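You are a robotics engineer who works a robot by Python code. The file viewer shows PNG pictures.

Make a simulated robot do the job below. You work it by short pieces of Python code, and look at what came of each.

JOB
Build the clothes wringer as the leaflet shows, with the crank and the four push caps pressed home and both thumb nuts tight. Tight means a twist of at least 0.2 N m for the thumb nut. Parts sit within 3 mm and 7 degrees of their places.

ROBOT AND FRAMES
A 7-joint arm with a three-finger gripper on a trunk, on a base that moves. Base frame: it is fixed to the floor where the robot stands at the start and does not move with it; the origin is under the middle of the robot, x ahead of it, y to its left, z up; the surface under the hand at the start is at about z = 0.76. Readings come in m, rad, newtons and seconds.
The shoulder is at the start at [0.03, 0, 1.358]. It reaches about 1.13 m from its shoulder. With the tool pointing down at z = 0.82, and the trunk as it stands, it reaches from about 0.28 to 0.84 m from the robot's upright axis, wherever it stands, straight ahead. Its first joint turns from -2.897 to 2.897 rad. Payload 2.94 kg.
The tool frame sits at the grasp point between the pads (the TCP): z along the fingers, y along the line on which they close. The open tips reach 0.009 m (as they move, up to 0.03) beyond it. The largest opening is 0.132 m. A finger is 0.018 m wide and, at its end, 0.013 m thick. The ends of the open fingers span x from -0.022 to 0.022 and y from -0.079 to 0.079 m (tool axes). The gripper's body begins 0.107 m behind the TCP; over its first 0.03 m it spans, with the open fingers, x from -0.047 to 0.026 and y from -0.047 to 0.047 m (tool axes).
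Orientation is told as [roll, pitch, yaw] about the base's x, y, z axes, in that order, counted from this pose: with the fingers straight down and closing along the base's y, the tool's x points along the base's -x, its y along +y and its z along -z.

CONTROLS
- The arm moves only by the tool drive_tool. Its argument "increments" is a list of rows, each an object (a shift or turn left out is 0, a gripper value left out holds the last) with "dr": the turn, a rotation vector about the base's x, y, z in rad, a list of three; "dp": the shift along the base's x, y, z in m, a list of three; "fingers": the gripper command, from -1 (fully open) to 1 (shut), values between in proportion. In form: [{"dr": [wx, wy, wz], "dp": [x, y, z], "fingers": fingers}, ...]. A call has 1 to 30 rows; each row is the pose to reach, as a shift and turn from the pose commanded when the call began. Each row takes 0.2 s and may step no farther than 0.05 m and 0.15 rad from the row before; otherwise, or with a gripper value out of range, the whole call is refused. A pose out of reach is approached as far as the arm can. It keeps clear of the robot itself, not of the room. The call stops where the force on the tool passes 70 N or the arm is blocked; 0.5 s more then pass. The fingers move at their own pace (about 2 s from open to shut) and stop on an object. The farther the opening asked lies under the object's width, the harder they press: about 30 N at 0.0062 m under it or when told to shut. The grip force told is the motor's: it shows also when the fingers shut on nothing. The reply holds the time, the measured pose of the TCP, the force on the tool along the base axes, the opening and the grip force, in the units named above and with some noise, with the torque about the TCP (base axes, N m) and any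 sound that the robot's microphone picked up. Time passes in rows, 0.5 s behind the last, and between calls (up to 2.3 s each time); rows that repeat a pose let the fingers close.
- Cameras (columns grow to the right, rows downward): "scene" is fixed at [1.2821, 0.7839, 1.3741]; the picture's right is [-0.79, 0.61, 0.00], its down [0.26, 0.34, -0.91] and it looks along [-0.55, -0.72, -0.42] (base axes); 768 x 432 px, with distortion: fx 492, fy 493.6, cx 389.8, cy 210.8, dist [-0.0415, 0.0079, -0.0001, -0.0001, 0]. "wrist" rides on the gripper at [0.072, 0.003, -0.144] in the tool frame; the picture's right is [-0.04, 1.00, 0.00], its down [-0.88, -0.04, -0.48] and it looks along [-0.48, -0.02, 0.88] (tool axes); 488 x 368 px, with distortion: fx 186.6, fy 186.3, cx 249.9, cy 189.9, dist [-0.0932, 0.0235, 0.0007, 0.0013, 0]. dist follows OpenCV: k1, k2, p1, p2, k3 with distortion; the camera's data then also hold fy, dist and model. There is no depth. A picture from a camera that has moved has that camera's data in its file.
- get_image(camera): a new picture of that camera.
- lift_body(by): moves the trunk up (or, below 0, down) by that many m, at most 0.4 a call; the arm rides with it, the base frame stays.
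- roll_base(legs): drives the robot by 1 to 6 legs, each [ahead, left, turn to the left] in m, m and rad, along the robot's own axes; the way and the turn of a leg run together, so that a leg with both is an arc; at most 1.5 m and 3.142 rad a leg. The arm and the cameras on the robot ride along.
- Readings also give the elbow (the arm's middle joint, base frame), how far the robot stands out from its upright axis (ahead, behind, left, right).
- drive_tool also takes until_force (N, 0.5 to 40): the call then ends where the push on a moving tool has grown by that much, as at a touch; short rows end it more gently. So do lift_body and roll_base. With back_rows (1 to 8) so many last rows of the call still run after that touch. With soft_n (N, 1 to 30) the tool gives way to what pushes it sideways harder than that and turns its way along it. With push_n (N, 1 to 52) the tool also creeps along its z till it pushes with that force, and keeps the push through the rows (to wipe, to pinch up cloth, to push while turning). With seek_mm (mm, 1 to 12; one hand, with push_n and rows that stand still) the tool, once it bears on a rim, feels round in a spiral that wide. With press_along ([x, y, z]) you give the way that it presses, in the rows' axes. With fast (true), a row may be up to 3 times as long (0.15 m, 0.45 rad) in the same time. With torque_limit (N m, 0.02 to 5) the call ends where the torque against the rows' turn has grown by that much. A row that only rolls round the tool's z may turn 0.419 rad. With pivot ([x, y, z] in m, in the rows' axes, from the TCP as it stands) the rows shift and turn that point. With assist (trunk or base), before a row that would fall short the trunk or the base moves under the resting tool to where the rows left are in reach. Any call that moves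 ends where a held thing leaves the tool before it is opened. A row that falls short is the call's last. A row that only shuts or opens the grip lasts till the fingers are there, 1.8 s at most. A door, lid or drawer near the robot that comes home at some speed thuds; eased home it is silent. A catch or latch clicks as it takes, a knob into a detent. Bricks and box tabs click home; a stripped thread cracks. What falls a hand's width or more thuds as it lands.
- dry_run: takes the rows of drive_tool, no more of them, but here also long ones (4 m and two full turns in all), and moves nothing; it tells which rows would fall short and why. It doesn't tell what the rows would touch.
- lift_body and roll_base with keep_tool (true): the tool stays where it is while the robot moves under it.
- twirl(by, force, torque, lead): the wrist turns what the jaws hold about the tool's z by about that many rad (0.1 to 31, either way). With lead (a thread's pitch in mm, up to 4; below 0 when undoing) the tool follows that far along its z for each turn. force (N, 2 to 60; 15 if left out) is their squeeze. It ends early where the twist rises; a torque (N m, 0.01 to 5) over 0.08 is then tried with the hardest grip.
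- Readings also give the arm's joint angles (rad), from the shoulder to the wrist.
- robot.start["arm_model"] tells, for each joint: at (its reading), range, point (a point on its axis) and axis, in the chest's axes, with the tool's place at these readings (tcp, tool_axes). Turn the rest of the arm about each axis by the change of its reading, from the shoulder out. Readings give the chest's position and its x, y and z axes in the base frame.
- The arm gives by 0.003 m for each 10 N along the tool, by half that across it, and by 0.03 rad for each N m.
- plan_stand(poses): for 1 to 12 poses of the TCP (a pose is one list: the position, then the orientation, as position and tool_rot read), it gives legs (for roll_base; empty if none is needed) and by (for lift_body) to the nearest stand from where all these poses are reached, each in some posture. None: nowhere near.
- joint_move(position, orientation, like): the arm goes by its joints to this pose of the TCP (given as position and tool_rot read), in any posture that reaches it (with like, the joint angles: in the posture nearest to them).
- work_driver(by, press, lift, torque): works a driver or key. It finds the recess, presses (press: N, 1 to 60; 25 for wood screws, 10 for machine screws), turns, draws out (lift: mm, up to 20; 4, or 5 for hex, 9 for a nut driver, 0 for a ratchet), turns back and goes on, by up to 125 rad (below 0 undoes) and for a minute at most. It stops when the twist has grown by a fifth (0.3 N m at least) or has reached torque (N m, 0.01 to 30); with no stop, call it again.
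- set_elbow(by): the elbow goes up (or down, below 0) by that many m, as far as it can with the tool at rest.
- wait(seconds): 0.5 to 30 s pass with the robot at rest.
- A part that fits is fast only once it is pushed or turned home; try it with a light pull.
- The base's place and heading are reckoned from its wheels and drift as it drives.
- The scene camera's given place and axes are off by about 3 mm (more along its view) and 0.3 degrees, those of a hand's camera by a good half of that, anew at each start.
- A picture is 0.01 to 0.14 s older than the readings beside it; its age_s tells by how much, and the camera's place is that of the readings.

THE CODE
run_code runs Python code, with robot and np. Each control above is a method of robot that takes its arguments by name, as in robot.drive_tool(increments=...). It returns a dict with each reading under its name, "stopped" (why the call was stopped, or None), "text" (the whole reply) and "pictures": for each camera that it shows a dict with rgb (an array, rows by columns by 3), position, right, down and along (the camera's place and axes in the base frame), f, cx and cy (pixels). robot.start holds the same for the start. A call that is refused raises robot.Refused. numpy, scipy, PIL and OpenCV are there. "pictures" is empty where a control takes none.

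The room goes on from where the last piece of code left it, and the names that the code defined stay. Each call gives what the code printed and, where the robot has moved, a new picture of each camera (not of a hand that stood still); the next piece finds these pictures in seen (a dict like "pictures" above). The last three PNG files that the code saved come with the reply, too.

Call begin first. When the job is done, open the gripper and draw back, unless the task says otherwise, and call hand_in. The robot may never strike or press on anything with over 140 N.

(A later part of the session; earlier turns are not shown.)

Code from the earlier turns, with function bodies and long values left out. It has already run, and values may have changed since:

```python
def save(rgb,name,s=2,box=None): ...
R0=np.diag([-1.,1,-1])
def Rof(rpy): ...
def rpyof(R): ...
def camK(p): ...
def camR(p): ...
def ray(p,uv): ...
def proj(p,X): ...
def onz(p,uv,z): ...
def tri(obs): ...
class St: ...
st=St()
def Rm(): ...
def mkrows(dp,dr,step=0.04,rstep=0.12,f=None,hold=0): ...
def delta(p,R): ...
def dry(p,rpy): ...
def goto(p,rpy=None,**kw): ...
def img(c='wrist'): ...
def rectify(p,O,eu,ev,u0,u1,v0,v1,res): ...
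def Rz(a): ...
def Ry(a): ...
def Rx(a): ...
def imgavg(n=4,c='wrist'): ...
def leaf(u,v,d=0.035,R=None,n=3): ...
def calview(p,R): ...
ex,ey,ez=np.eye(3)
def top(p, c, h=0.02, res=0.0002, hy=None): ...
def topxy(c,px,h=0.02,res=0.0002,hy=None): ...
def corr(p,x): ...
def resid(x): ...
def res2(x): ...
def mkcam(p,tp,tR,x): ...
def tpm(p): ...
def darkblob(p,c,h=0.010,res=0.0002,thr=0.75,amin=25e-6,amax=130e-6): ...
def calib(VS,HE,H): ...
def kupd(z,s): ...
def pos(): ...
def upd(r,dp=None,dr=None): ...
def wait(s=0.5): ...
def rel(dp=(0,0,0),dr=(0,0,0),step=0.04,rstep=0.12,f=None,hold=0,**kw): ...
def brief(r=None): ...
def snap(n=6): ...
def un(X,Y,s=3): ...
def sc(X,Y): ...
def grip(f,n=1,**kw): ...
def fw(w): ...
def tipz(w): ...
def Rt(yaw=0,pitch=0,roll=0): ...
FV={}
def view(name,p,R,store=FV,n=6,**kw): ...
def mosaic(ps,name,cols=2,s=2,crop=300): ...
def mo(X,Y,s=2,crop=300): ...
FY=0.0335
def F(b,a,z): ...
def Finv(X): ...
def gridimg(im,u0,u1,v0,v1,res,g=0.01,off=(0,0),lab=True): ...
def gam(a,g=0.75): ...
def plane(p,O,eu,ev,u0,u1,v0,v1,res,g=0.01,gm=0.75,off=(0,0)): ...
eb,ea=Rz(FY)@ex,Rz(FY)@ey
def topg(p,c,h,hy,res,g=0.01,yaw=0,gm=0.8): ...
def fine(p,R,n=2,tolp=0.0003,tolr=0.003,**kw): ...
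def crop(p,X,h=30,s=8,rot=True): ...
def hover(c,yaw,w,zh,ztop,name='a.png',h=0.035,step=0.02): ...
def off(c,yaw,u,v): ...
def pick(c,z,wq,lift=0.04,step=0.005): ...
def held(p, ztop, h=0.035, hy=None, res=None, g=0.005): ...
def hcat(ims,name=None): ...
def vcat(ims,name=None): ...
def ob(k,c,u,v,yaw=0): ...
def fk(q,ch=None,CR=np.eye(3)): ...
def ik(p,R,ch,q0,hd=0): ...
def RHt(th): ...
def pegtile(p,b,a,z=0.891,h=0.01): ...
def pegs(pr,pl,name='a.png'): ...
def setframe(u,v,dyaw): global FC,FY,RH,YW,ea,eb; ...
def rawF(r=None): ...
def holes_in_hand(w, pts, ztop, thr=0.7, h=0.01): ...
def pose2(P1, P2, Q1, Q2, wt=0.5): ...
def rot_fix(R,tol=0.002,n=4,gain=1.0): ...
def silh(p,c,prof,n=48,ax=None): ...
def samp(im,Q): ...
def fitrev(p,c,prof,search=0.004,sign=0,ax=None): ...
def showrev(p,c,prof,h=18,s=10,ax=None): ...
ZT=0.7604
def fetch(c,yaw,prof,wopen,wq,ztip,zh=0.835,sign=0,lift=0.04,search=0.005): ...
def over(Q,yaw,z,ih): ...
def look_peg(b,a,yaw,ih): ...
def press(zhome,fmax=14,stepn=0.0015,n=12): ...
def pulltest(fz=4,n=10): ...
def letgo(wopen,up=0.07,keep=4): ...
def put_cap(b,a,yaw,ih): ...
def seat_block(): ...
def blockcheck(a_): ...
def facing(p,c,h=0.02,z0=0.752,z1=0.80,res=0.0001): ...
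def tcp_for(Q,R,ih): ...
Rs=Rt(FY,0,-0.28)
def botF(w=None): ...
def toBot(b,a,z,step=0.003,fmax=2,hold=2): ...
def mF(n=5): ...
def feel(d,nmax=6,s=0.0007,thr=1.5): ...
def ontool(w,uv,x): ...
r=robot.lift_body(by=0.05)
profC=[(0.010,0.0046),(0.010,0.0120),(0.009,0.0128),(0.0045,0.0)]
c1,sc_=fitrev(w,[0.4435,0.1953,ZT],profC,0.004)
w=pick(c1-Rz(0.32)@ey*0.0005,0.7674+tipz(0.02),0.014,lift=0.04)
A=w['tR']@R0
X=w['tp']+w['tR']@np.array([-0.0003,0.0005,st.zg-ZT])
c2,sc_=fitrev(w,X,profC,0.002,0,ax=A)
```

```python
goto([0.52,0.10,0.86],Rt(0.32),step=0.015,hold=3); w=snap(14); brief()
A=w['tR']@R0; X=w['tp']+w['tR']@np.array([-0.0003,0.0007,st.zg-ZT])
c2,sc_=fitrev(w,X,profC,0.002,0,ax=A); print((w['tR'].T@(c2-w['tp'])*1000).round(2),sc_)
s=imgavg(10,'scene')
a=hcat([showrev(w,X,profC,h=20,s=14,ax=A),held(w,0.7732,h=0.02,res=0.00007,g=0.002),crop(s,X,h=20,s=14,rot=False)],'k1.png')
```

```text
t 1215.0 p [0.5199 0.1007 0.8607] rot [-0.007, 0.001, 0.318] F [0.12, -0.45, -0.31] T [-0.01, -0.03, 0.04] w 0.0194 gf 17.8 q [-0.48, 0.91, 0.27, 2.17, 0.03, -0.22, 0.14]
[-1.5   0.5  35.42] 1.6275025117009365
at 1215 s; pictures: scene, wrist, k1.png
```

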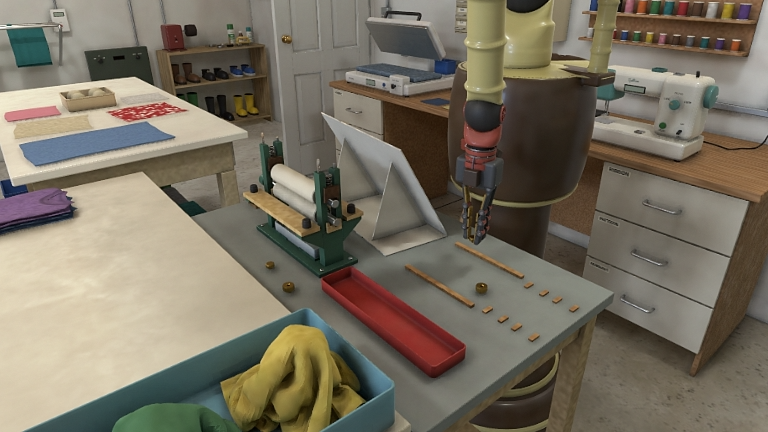

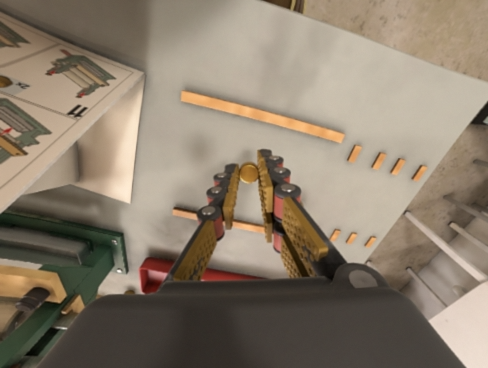

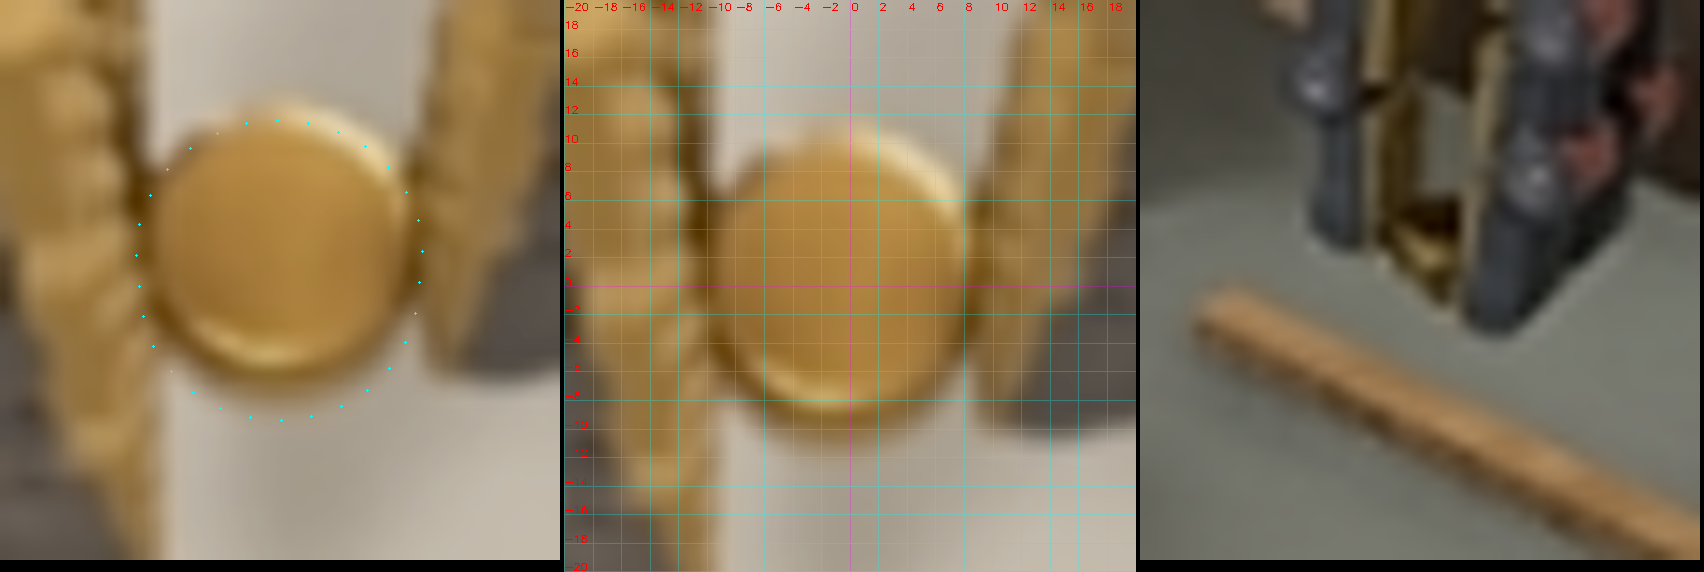

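```python
st.ih=np.array([-0.0014,0.0008,0.0354])
goto([0.60,0.12,1.0],Rt(0.1),step=0.025); goto([0.74,0.03,1.11],Rt(FY),step=0.025); brief()
P=tcp_for(F(-0.0012,0.1325,1.05),Rs,st.ih); dry(P,[-0.28,0,FY])
goto([P[0],P[1],1.11],Rs,step=0.02); fine(P,Rs); print(rot_fix(Rs))
toBot(-0.0012,0.1325,1.004,step=0.005,hold=3)
for i in range(3): wait(0.5)
w=snap(10); print(botF()); brief()
a=hcat([topg(w,F(0,0.13,1.002),0.035,0.025,0.0001,g=0.005,yaw=FY),topg(w,F(0,0.13,1.013),0.035,0.025,0.0001,g=0.005,yaw=FY)],'k1.png')
```

```text
t 1219.1 p [0.7407 0.0318 1.1093] rot [0.005, 0.001, 0.027] F [0.3, 0.0, 0.1] T [-0.01, -0.02, 0.03] w 0.0194 gf 17.9 q [-0.17, 0.59, 0.0, 1.98, 0.01, 0.56, 0.14]
every row is in reach
[-0.0001  0.002   0.0005]
[  -1.5  132.  1003.7] [ 0. -0. -0.] None 0.0194
[  -1.7406  132.4497 1003.7166]
t 1226.9 p [ 0.7728 -0.094   1.038 ] rot [-0.274, -0.006, 0.027] F [0.08, -0.42, -0.22] T [0.0, 0.0, 0.0] w 0.0194 gf 17.9 q [-0.07, 0.73, 0.09, 1.86, -0.56, 0.54, 0.54]
at 1227 s; pictures: scene, wrist, k1.png
```

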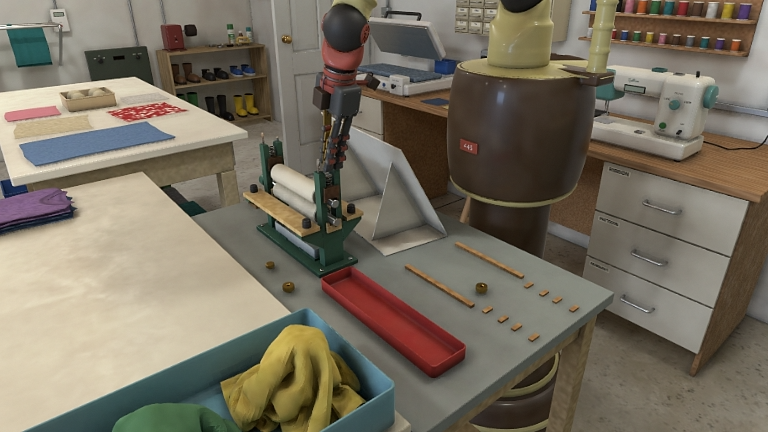

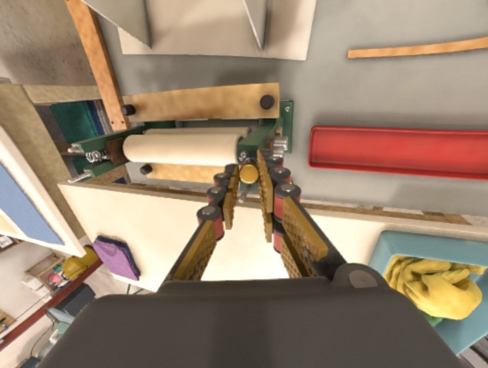

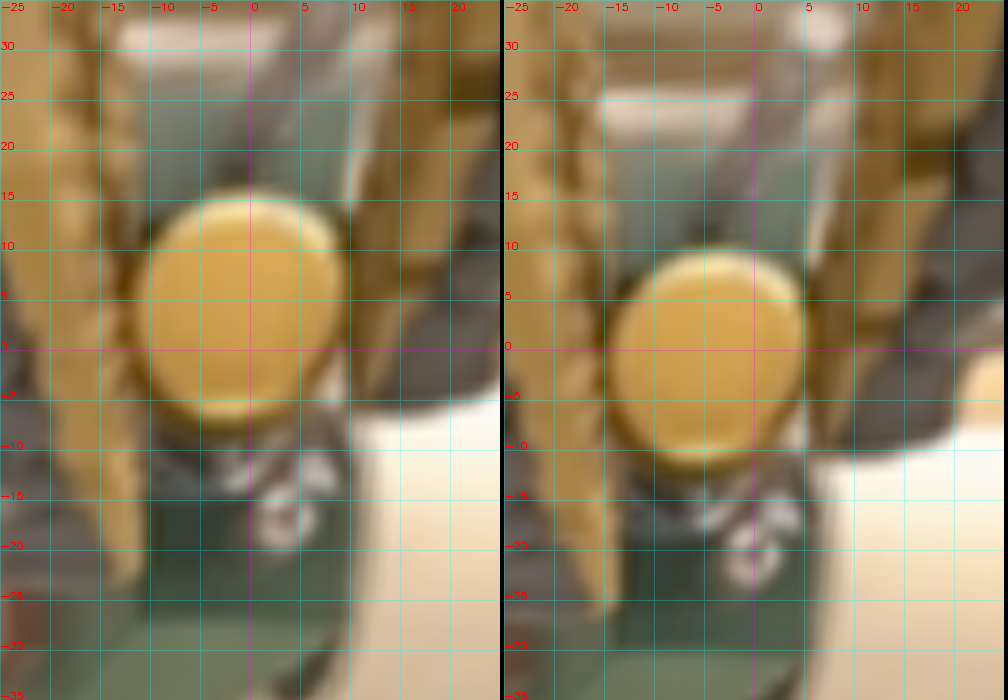

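```python
toBot(-0.0016,0.1328,1.003)
r=toBot(-0.0016,0.1328,0.9940,step=0.002)
if not r['stopped']:
    for i in range(4):
        r=rel(-ea*0.0006,step=0.001,hold=5); f_=rawF(); print(botF().round(1),f_.round(2),r['gripper_width'])
        if np.linalg.norm(f_)>0.9 or botF()[1]<130.9: break
w=snap(10)
a=hcat([topg(w,F(0,0.13,1.002),0.035,0.025,0.0001,g=0.005,yaw=FY),topg(w,F(0,0.13,1.013),0.035,0.025,0.0001,g=0.005,yaw=FY)],'k1.png')
```

```text
[  -1.3  132.9 1003.2] [-0.   0.2  0.1] None 0.0194
[ -1.4 132.6 993.8] [ 0.8 -0.2  0.4] None 0.0194
[ -1.3 132.  993.7] [0.49 0.08 0.06] 0.0194
[ -1.2 131.5 993.7] [-0.03  0.28 -0.37] 0.0194
[ -1.5 130.9 993.7] [ 0.4  -0.31  0.04] 0.0194
[ -1.6 130.4 993.5] [0.87 0.46 0.42] 0.0194
at 1235 s; pictures: scene, wrist, k1.png
```

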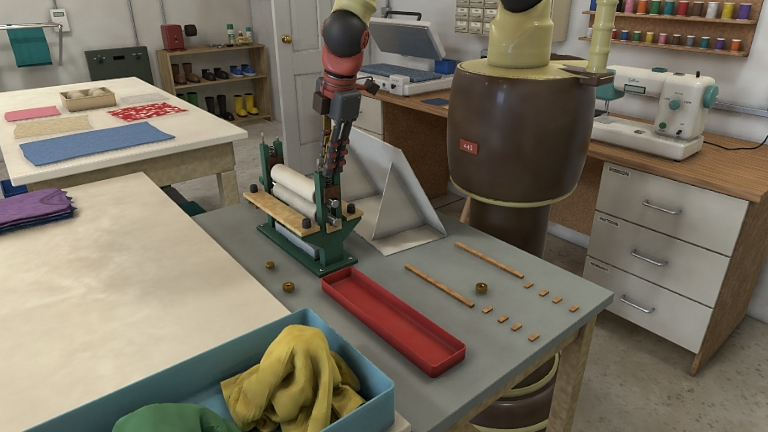

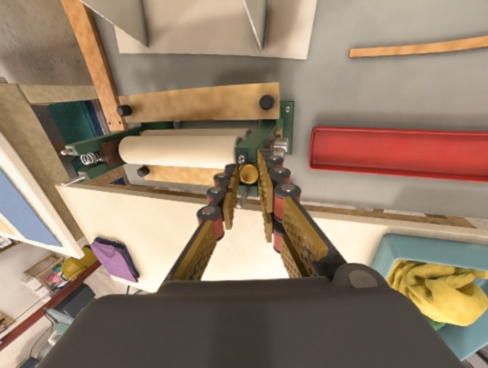

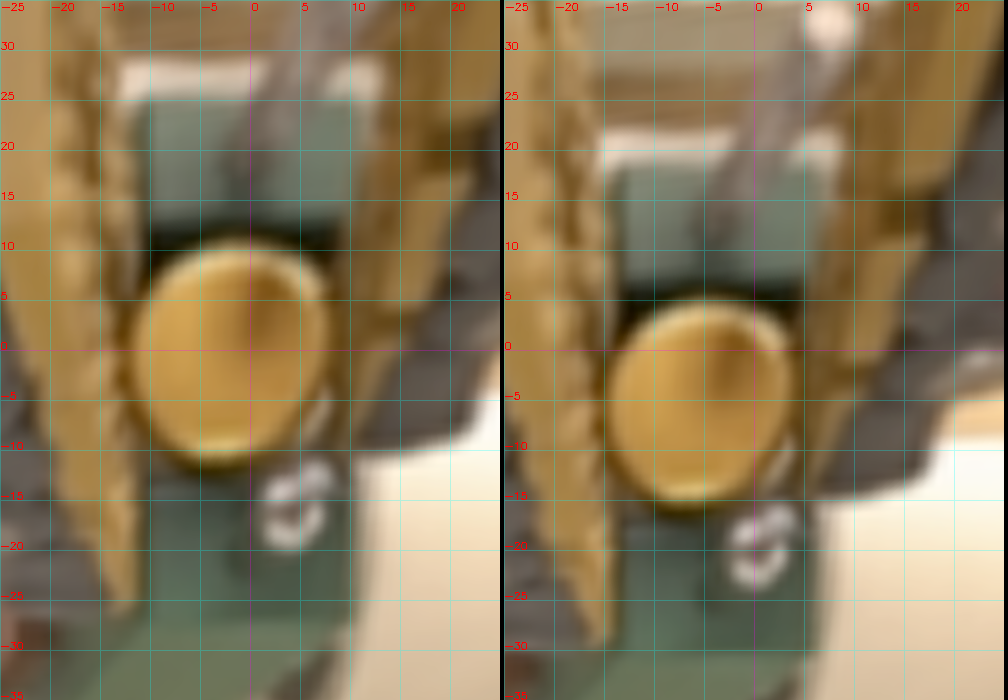

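```python
rel(ea*0.0003,hold=2)
for i in range(10):
    r=rel([0,0,-0.001],step=0.001,hold=4); f_=rawF(); print(botF().round(1),f_.round(1),r['gripper_width'],r.get('heard',''))
    if np.linalg.norm(f_)>1.5: break
w=snap(10)
a=hcat([topg(w,F(0,0.13,1.002),0.035,0.025,0.0001,g=0.005,yaw=FY),held(w,0.7732,h=0.02,res=0.00007,g=0.002)],'k1.png')
```

```text
[ -1.6 130.5 992.8] [ 2.3 -0.3  1.2] 0.0194
at 1236 s; pictures: scene, wrist, k1.png
```

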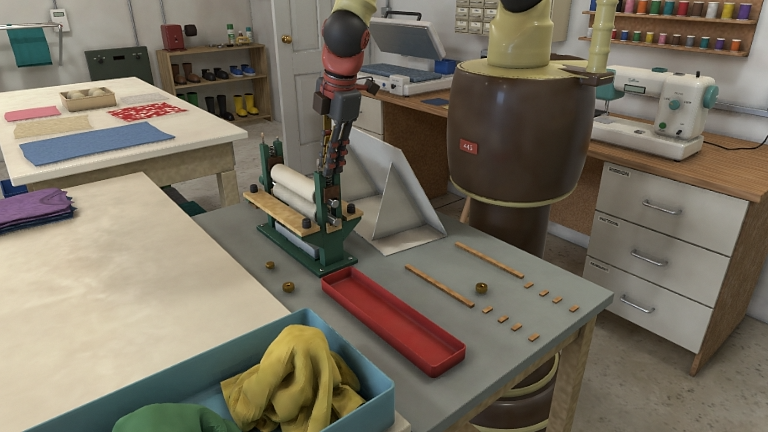

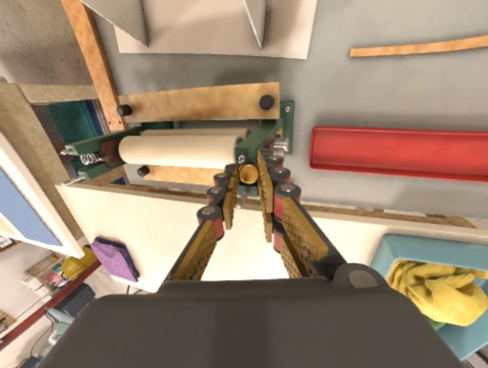

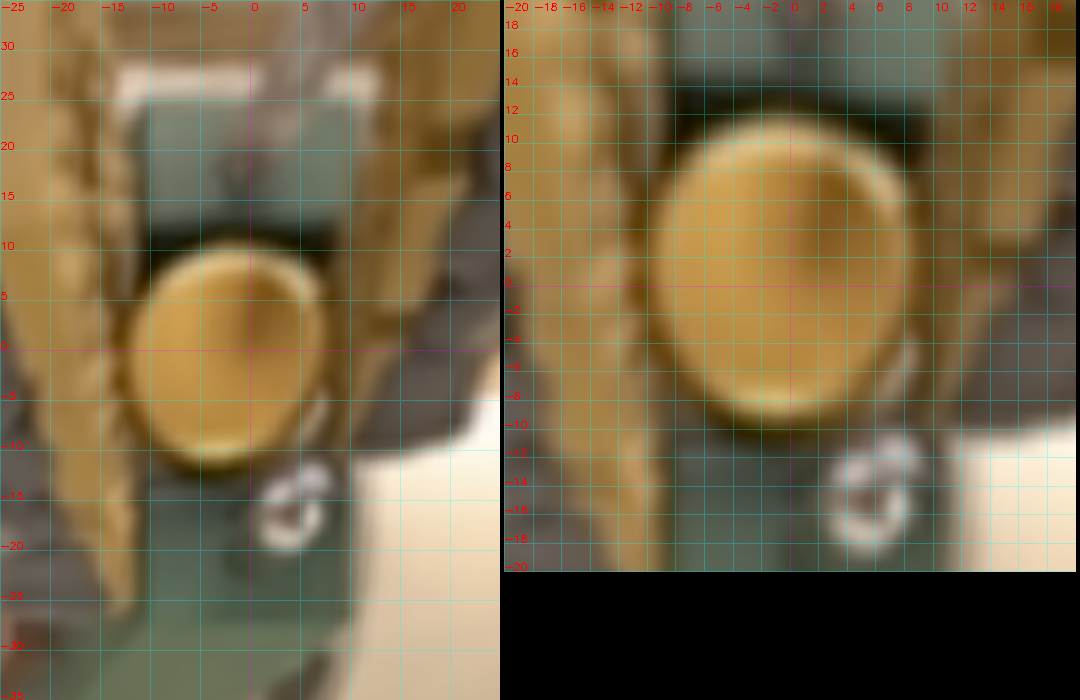

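```python
def ease_down(n=10,s=0.001,fz=1.8,zmin=0):
    for i in range(n):
        f_=rawF().copy(); lat=np.array([f_[0],f_[1],0]); m=np.linalg.norm(lat)
        if m>0.8: d=lat/m*min(0.0007,0.00025*m+0.0001)
        elif f_[2]>fz or botF()[2]<zmin: break
        else: d=np.array([0,0,-s])
        r=rel(d,step=0.001,hold=5); print(botF().round(1),rawF().round(1),r['gripper_width'],r.get('heard',''))
        if np.linalg.norm(rawF())>5: break
ease_down(14,zmin=984)
w=snap(10)
a=hcat([topg(w,F(0,0.13,1.002),0.035,0.025,0.0001,g=0.005,yaw=FY),held(w,0.7732,h=0.02,res=0.00007,g=0.002)],'k1.png')
```

```text
[ -1.1 130.3 992.9] [1.5 0.  1. ] 0.0194 
[ -0.8 130.3 992.8] [1.3 0.  0.3] 0.0194 
[ -0.3 130.4 992.7] [-0.   0.3 -0. ] 0.0194 
[  0.2 130.5 991.7] [-0.1  0.1 -0.2] 0.0194 
[  0.4 130.7 990.5] [ 0.7 -0.2 -0.2] 0.0194 
[  0.2 131.  989.4] [ 0.8 -0.2 -0.5] 0.0194 
[  0.4 130.8 989.5] [ 0.5  0.1 -0.2] 0.0194 
[  0.5 130.6 988.5] [ 0.3  0.3 -0.5] 0.0194 
[  0.6 130.4 987.5] [0.1 0.2 0.4] 0.0194 
[  0.6 130.6 987. ] [ 0.5 -0.2  1.3] 0.0194 
[  0.8 130.7 986.5] [0.1 0.1 3.7] 0.0194
at 1251 s; pictures: scene, wrist, k1.png
```

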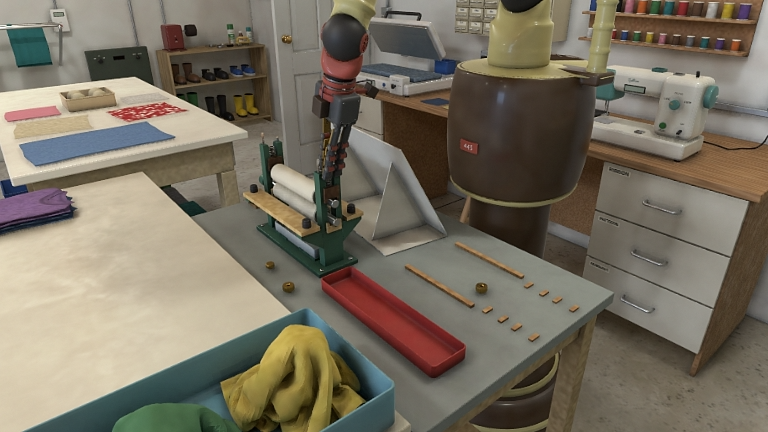

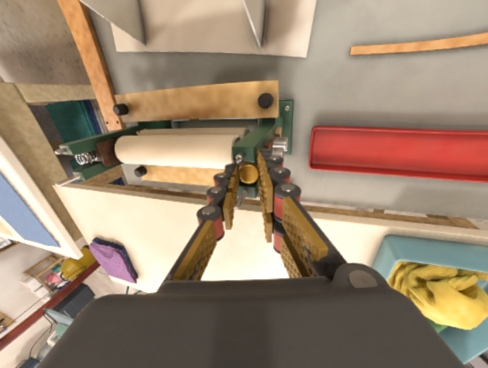

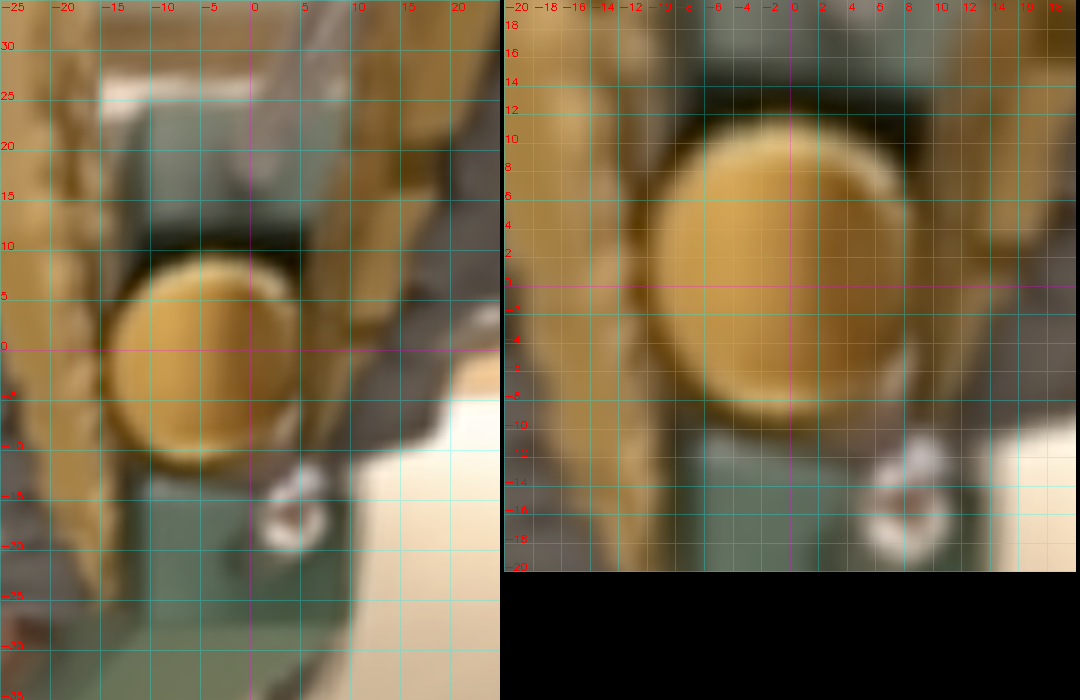

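```python
rel([0,0,0.0010],step=0.001,hold=3); print(botF().round(1),mF().round(2))
for ww in (0.0225,0.027,0.033):
    r=grip(fw(ww),3); print(r['gripper_width'],rawF().round(1),r.get('heard',''))
w=snap(8); t=[topg(w,F(0,0.13,0.998),0.035,0.02,0.0001,g=0.005,yaw=FY,gm=0.7)]
r=rel([0,0,0.03],step=0.004,until_force=3,hold=2); brief()
rel([0,0,0.05],step=0.02)
goto(F(0.075,0.127,1.10),Rt(FY),step=0.025); goto(F(0.075,0.127,1.0),Rt(FY),step=0.015,until_force=3,hold=3); w=snap(12); brief(); print(Finv(w['position'])); FV['cL1']=w
t+=[topg(w,F(0,0.13,z),0.035,0.02,0.0001,g=0.005,yaw=FY,gm=0.7) for z in (0.998,)]
goto(F(0.075,-0.0,1.0),Rt(FY),step=0.015,until_force=3,hold=3); w=snap(12); FV['cL2']=w; print(Finv(w['position']))
t+=[topg(w,F(0,0.13,z),0.035,0.03,0.0001,g=0.005,yaw=FY,gm=0.7) for z in (0.998,)]
a=hcat(t,'k1.png')
```

```text
[  0.9 130.7 987.6] [-0.06  0.02  3.88]
0.0224 [ 0.  -0.3 -0.1] 
0.0271 [-0.1  0.4  0.4] 
0.0333 [-0.2 -0.2 -0. ] 
t 1258.6 p [ 0.7755 -0.0956  1.0511] rot [-0.277, 0.0, 0.027] F [0.13, 0.31, 0.36] T [-0.01, 0.01, -0.03] w 0.0333 gf 0.1 q [-0.07, 0.71, 0.09, 1.85, -0.54, 0.56, 0.52]
t 1265.7 p [ 0.8507 -0.1062  1.0002] rot [0.003, 0.003, 0.025] F [-0.07, -0.16, -0.41] T [0.02, -0.02, 0.0] w 0.0333 gf 0.0 q [0.07, 0.9, 0.06, 1.59, 0.01, 0.58, -0.1]
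[0.0036 0.1313 1.1455]
[0.0045 0.005  1.1444]
at 1272 s; pictures: scene, wrist, k1.png
```

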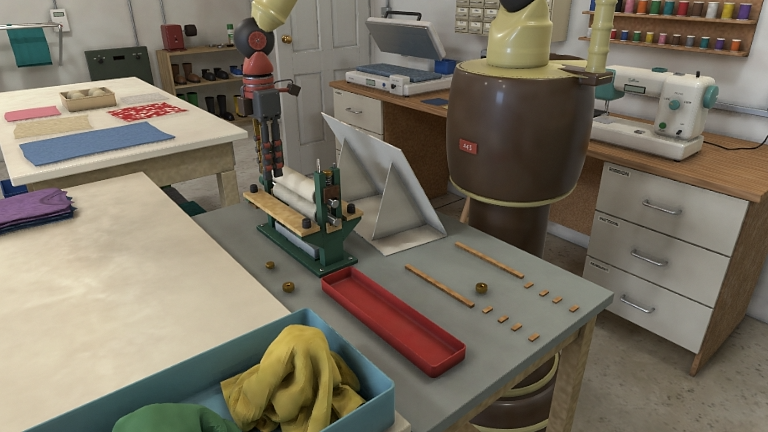

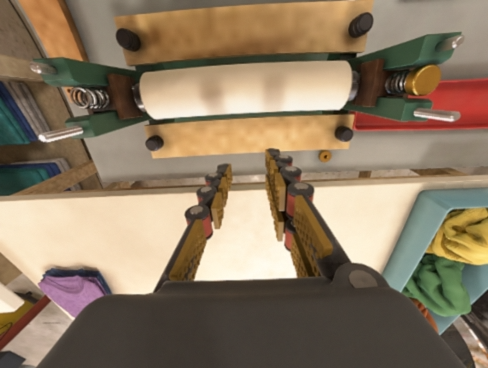

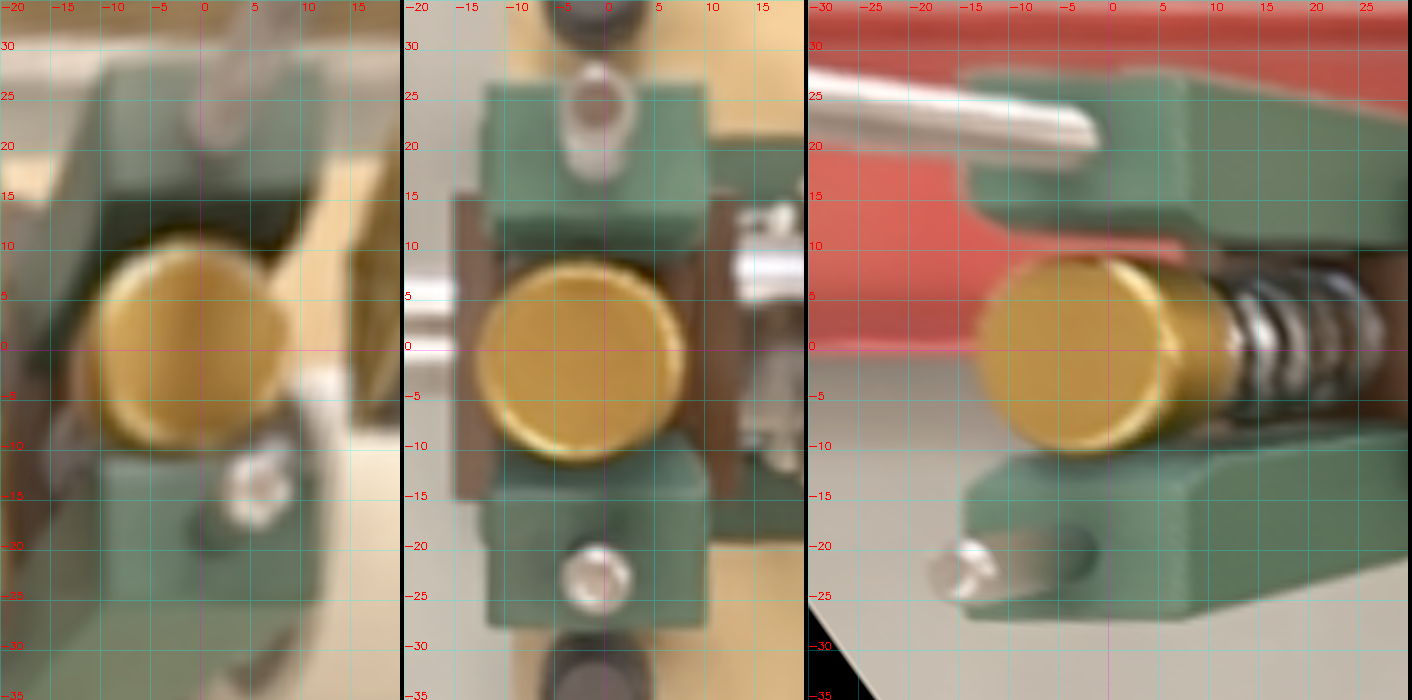

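```python
yw=-0.50; c=np.array([0.8975,-0.185,ZT]); grip(fw(0.029),2)
goto([0.905,-0.185,1.0],Rt(yw),step=0.02,until_force=3)
goto([0.8975,-0.185,0.92],Rt(yw),step=0.012,until_force=3); 
r=goto([0.8975,-0.185,0.835],Rt(yw),step=0.006,until_force=3,hold=2); brief()
if not r['stopped']:
    fine([0.8975,-0.185,0.835],Rt(yw),n=1)
w=snap(10); c1,sc_=fitrev(w,c,profC,0.004); print(c1,sc_)
s=imgavg(6,'scene')
a=hcat([showrev(w,c1,profC,h=30,s=10),crop(s,[0.87,-0.17,0.9],h=60,s=5,rot=False)],'k1.png')
```

```text
t 1284.6 p [ 0.8974 -0.1858  0.8345] rot [0.003, -0.002, -0.498] F [0.35, -0.05, -0.03] T [0.0, 0.0, -0.02] w 0.0284 gf 0.0 q [0.18, 1.26, 0.1, 1.2, 0.01, 0.56, 0.32]
[ 0.8983 -0.1861  0.7604] 1.1972362962653595
at 1285 s; pictures: scene, wrist, k1.png
```

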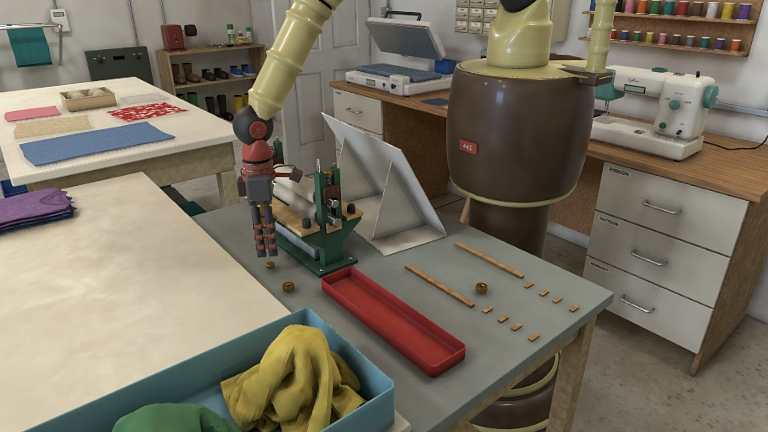

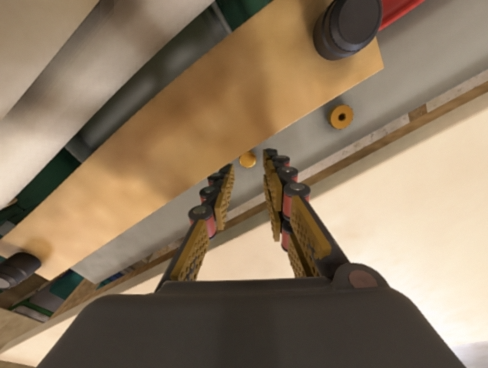

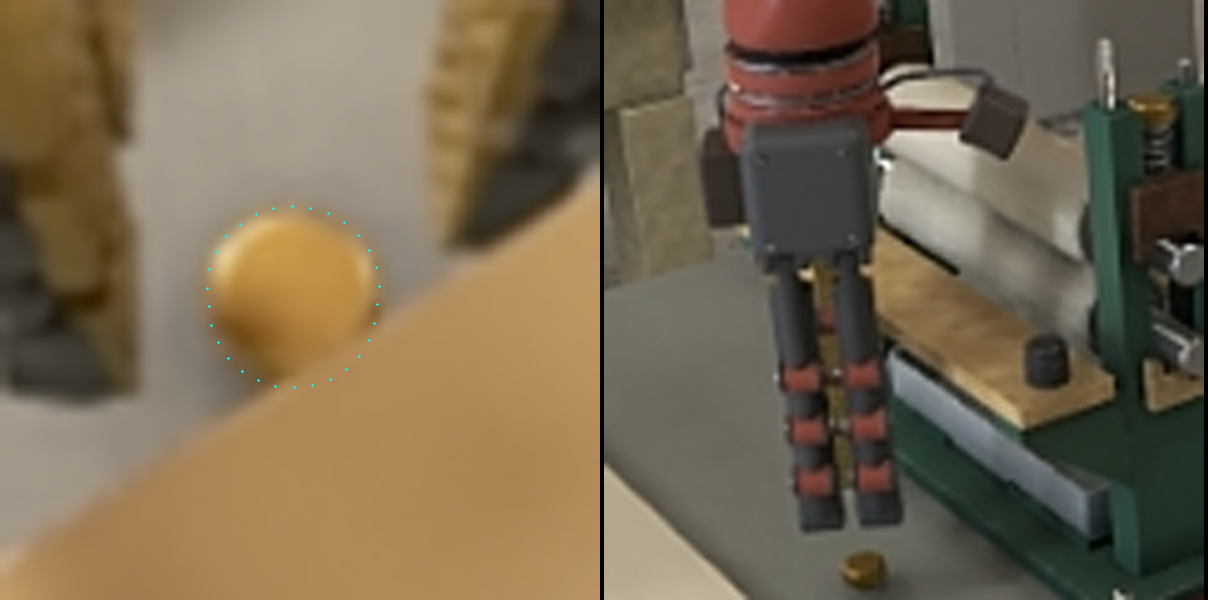

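```python
c1=np.array([0.8981,-0.1858,ZT])
w=pick(c1-Rz(yw)@ey*0.0005,0.7674+tipz(0.02),0.0135,lift=0.03)
if w is not None:
    rel([0.005,0,0.13],step=0.012,until_force=4); goto([0.93,-0.185,1.0],Rt(FY),step=0.015,hold=3); w=snap(12); brief()
    A=w['tR']@R0; X=w['tp']+w['tR']@np.array([-0.0003,0.0007,st.zg-ZT])
    c2,sc_=fitrev(w,X,profC,0.002,0,ax=A); st.inhand=w['tR'].T@(c2-w['tp']); print((st.inhand*1000).round(2),sc_)
    a=hcat([showrev(w,c2,profC,h=20,s=14,ax=A),held(w,0.7732,h=0.02,res=0.00007,g=0.002)],'k1.png')
```

```text
t 1287.9 p [ 0.898  -0.1858  0.7961] rot [0.001, 0.002, -0.499] F [0.1, 0.1, 0.1] T [-0.01, 0.02, 0.01] w 0.0284 gf 0.1 q [0.18, 1.34, 0.1, 1.13, 0.01, 0.56, 0.32]
t 1289.7 p [ 0.8982 -0.1858  0.7962] rot [0.001, 0.005, -0.497] F [0.11, -0.09, 0.17] T [0.0, 0.0, -0.01] w 0.0195 gf 18.2 q [0.18, 1.35, 0.1, 1.13, 0.01, 0.56, 0.32]
t 1290.9 p [ 0.8979 -0.1857  0.8264] rot [-0.001, 0.005, -0.497] F [-0.3, 0.36, 0.16] T [0.01, -0.02, -0.02] w 0.0195 gf 17.9 q [0.18, 1.28, 0.11, 1.18, 0.01, 0.57, 0.32]
t 1298.3 p [ 0.9302 -0.1856  1.0002] rot [0.0, -0.001, 0.016] F [-0.04, 0.13, -0.13] T [0.03, -0.03, 0.0] w 0.0195 gf 18.4 q [0.17, 1.03, 0.07, 1.26, 0.0, 0.77, -0.18]
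[-1.2  1.2 35.8] 1.8905128351186515
at 1298 s; pictures: scene, wrist, k1.png
```

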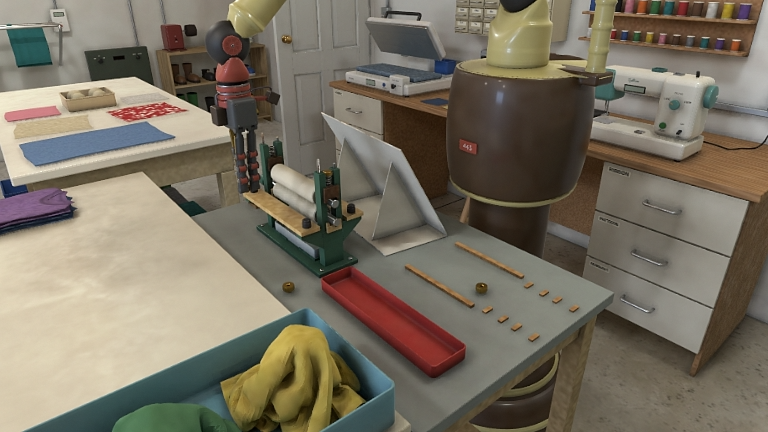

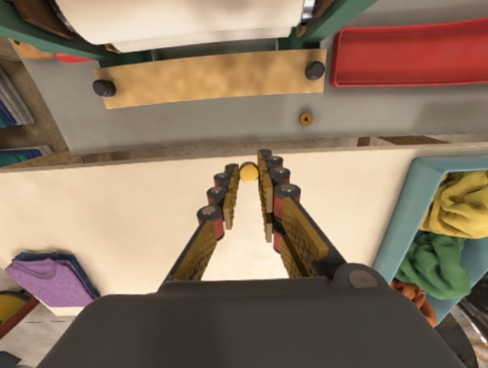

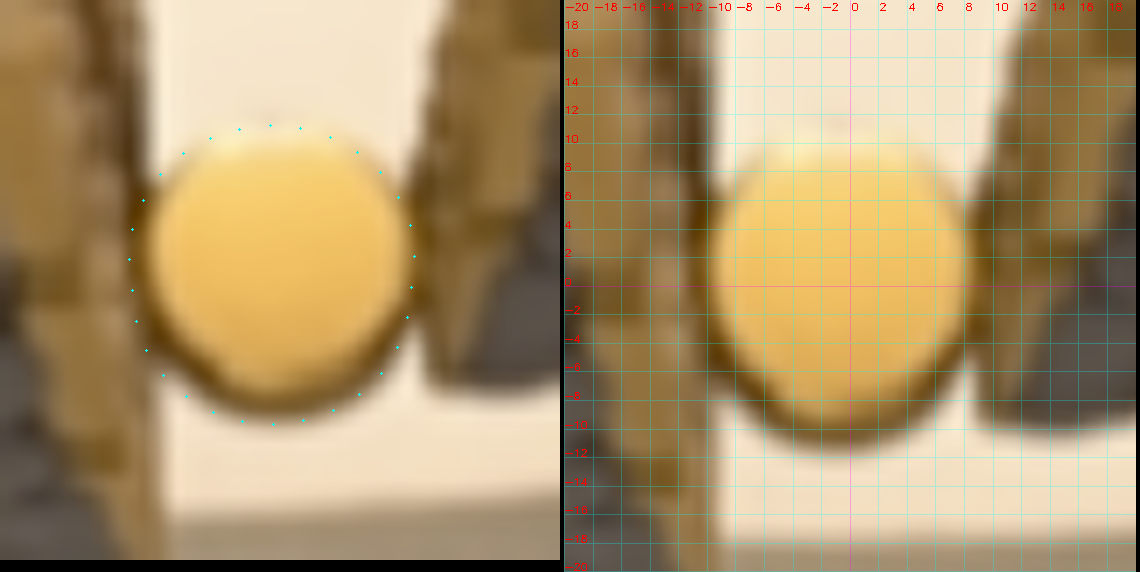

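```python
st.ih=np.array([-0.0009,0.0009,0.0358])
rel([0,0,0.11],step=0.025)
P=tcp_for(F(-0.0008,-0.1272,1.05),Rs,st.ih); dry(P,[-0.28,0,FY])
goto([P[0],P[1],1.11],Rs,step=0.02); fine(P,Rs); print(rot_fix(Rs))
toBot(-0.0008,-0.1272,1.003,step=0.005,hold=3)
for i in range(4): wait(0.5)
w=snap(10); print(botF()); brief()
a=hcat([topg(w,F(0,-0.13,1.002),0.035,0.025,0.0001,g=0.005,yaw=FY),topg(w,F(0,-0.13,1.013),0.035,0.025,0.0001,g=0.005,yaw=FY)],'k1.png')
```

```text
every row is in reach
[-0.003  -0.0011 -0.0045]
[  -0.8 -126.7 1002.4] [ 0.1 -0.  -0.3] None 0.019
[  -1.0989 -126.9452 1002.4715]
t 1313.5 p [ 0.7808 -0.3532  1.0372] rot [-0.277, 0.001, 0.03] F [0.1, 0.17, -0.44] T [0.02, 0.0, 0.01] w 0.019 gf 18.3 q [0.36, 0.71, 0.26, 1.61, -0.54, 0.52, 0.08]
at 1314 s; pictures: scene, wrist, k1.png
```

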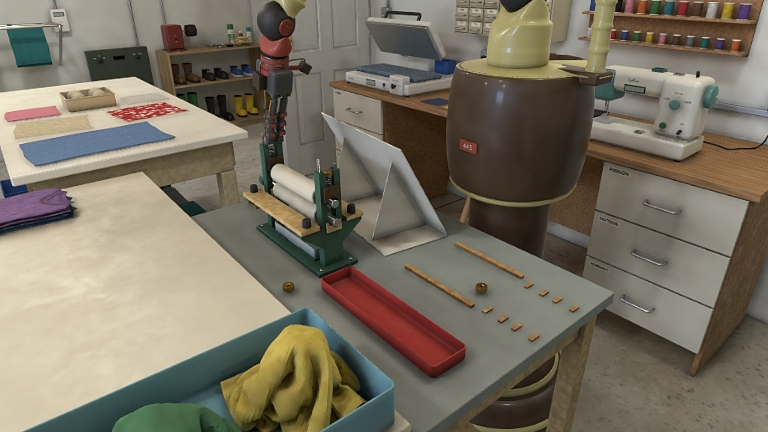

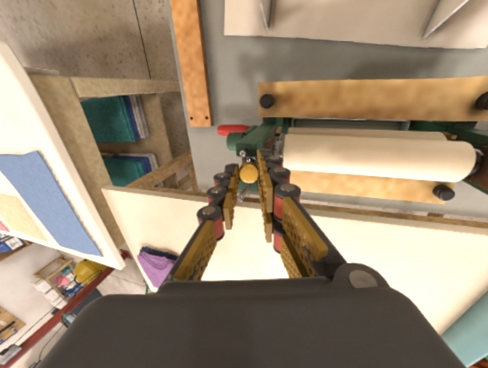

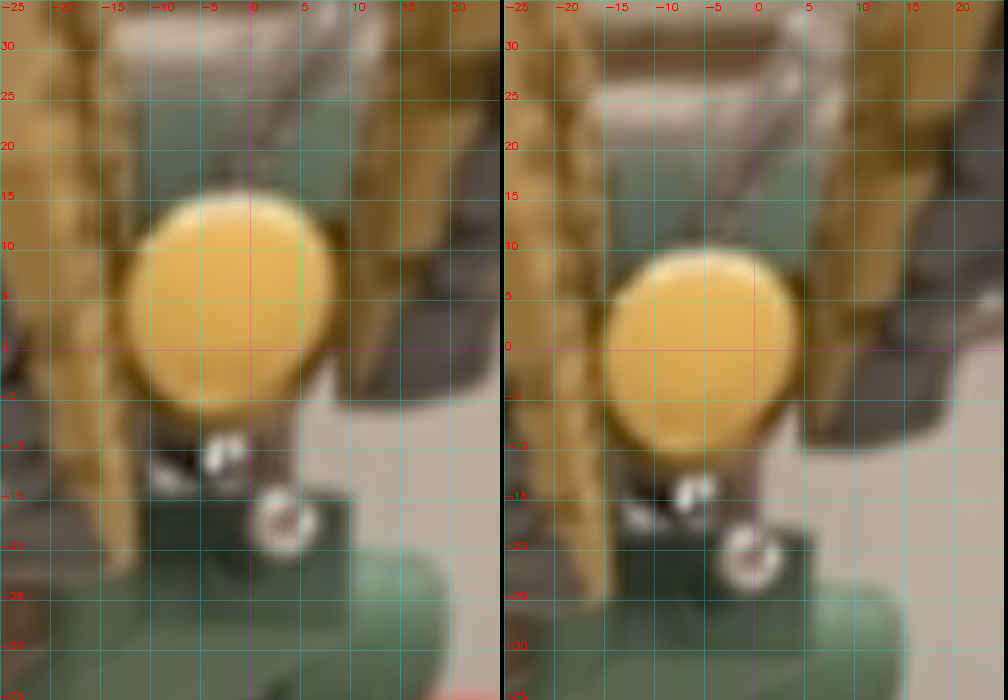

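```python
r=toBot(-0.0010,-0.1272,0.9940,step=0.002)
if not r['stopped']:
    for i in range(5):
        r=rel(-ea*0.0006,step=0.001,hold=5); f_=rawF(); print(botF().round(1),f_.round(2),r['gripper_width'])
        if np.linalg.norm(f_)>0.9 or botF()[1]<-128.8: break
    print('down'); ease_down(16,zmin=984,fz=1.2)
w=snap(10)
a=hcat([topg(w,F(0,-0.13,1.002),0.035,0.025,0.0001,g=0.005,yaw=FY),held(w,0.7732,h=0.02,res=0.00007,g=0.002)],'k1.png')
```

```text
[  -0.7 -127.2  993.9] [ 0.2 -0.1 -0.1] None 0.019
[  -0.5 -127.7  993.9] [ 0.15 -0.04 -0.35] 0.019
[  -0.7 -128.3  993.8] [-0.26  0.08 -0.28] 0.019
[  -0.7 -129.   993.8] [-0.08  0.12 -0.1 ] 0.019
down
[  -0.7 -128.7  992.7] [-0.  -0.1 -0.1] 0.019 
[  -0.8 -128.9  991.5] [-0.3  0.2 -0.4] 0.019 
[  -0.8 -128.9  990.8] [ 0.4  0.1 -0. ] 0.019 
[  -1.  -128.9  989.6] [ 1.4 -0.2 -0.2] 0.019 
[  -0.8 -129.2  989.4] [-0.1  0.1 -0. ] 0.019 
[  -0.9 -129.3  988.5] [-0.2 -0.1 -0.4] 0.019 
[  -0.8 -129.2  987.5] [-0.  -0.  -0.3] 0.019 
[  -0.7 -129.1  986.8] [-0.   0.3  1.5] 0.019
at 1330 s; pictures: scene, wrist, k1.png
```

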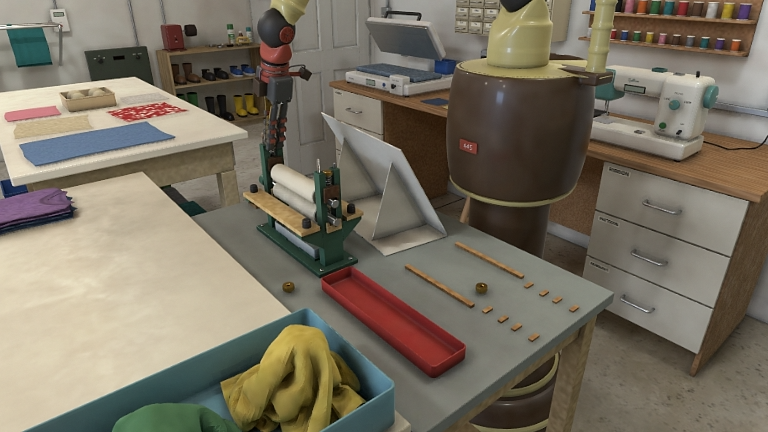

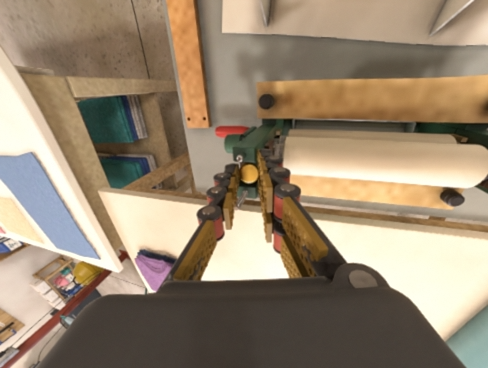

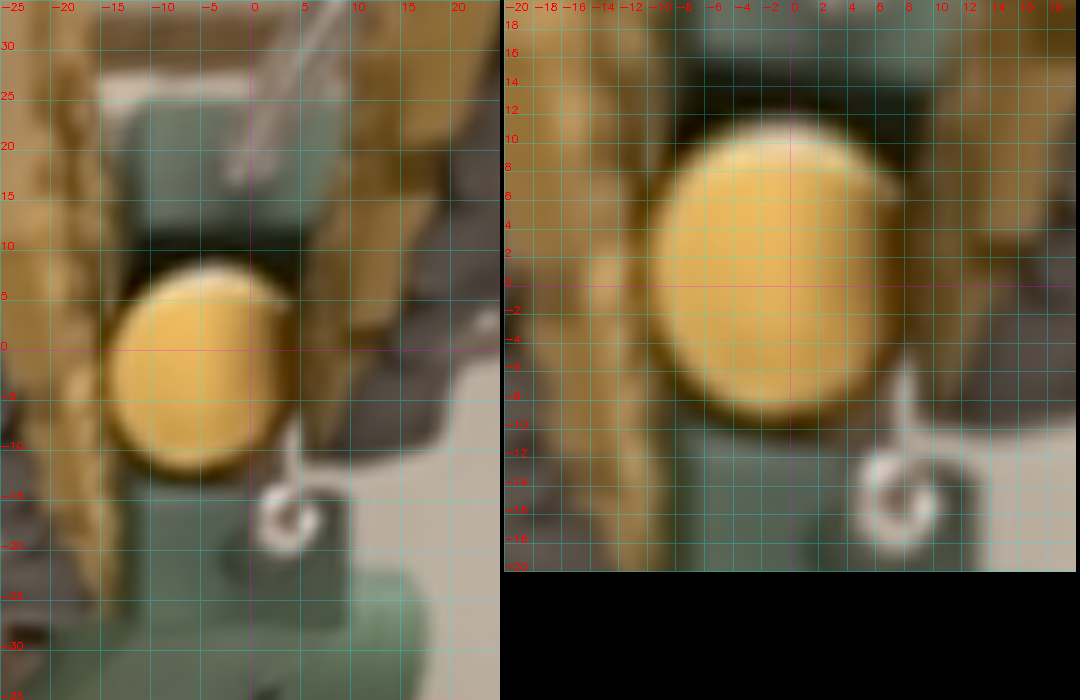

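```python
for ww in (0.0225,0.027,0.033):
    r=grip(fw(ww),3); print(r['gripper_width'],rawF().round(1),r.get('heard',''))
r=rel([0,0,0.03],step=0.004,until_force=3,hold=2); brief()
rel([0,0,0.05],step=0.02)
goto(F(0.075,-0.133,1.10),Rt(FY),step=0.025); goto(F(0.075,-0.133,1.0),Rt(FY),step=0.015,until_force=3,hold=3); w=snap(12); brief(); print(Finv(w['position'])); FV['cR1']=w
t=[topg(w,F(0,-0.13,z),0.035,0.02,0.0001,g=0.005,yaw=FY,gm=0.7) for z in (1.000,)]
goto(F(0.075,-0.0,0.97),Rt(FY),step=0.015,until_force=3,hold=3); w=snap(12); FV['cR2']=w; print(Finv(w['position']))
t+=[topg(w,F(0,a_,1.000),0.035,0.03,0.0001,g=0.005,yaw=FY,gm=0.7) for a_ in (-0.13,0.13)]
a=hcat(t,'k1.png')
```

```text
0.0218 [0.1 0.  1. ] 
0.0273 [-0.2 -0.1 -0. ] 
0.0331 [ 0.1 -0.1 -0. ] 
t 1335.1 p [ 0.7816 -0.3547  1.0512] rot [-0.28, -0.003, 0.029] F [0.16, 0.13, -0.22] T [-0.01, -0.03, 0.0] w 0.0331 gf 0.1 q [0.36, 0.68, 0.25, 1.62, -0.52, 0.53, 0.06]
t 1342.2 p [ 0.8582 -0.3673  0.9996] rot [0.005, 0.0, 0.022] F [0.09, -0.18, -0.3] T [-0.04, 0.0, 0.02] w 0.0331 gf 0.0 q [0.44, 0.97, 0.15, 1.27, 0.01, 0.75, -0.46]
[ 0.0041 -0.1299  1.1446]
[0.005  0.0041 1.1154]
at 1349 s; pictures: scene, wrist, k1.png
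```

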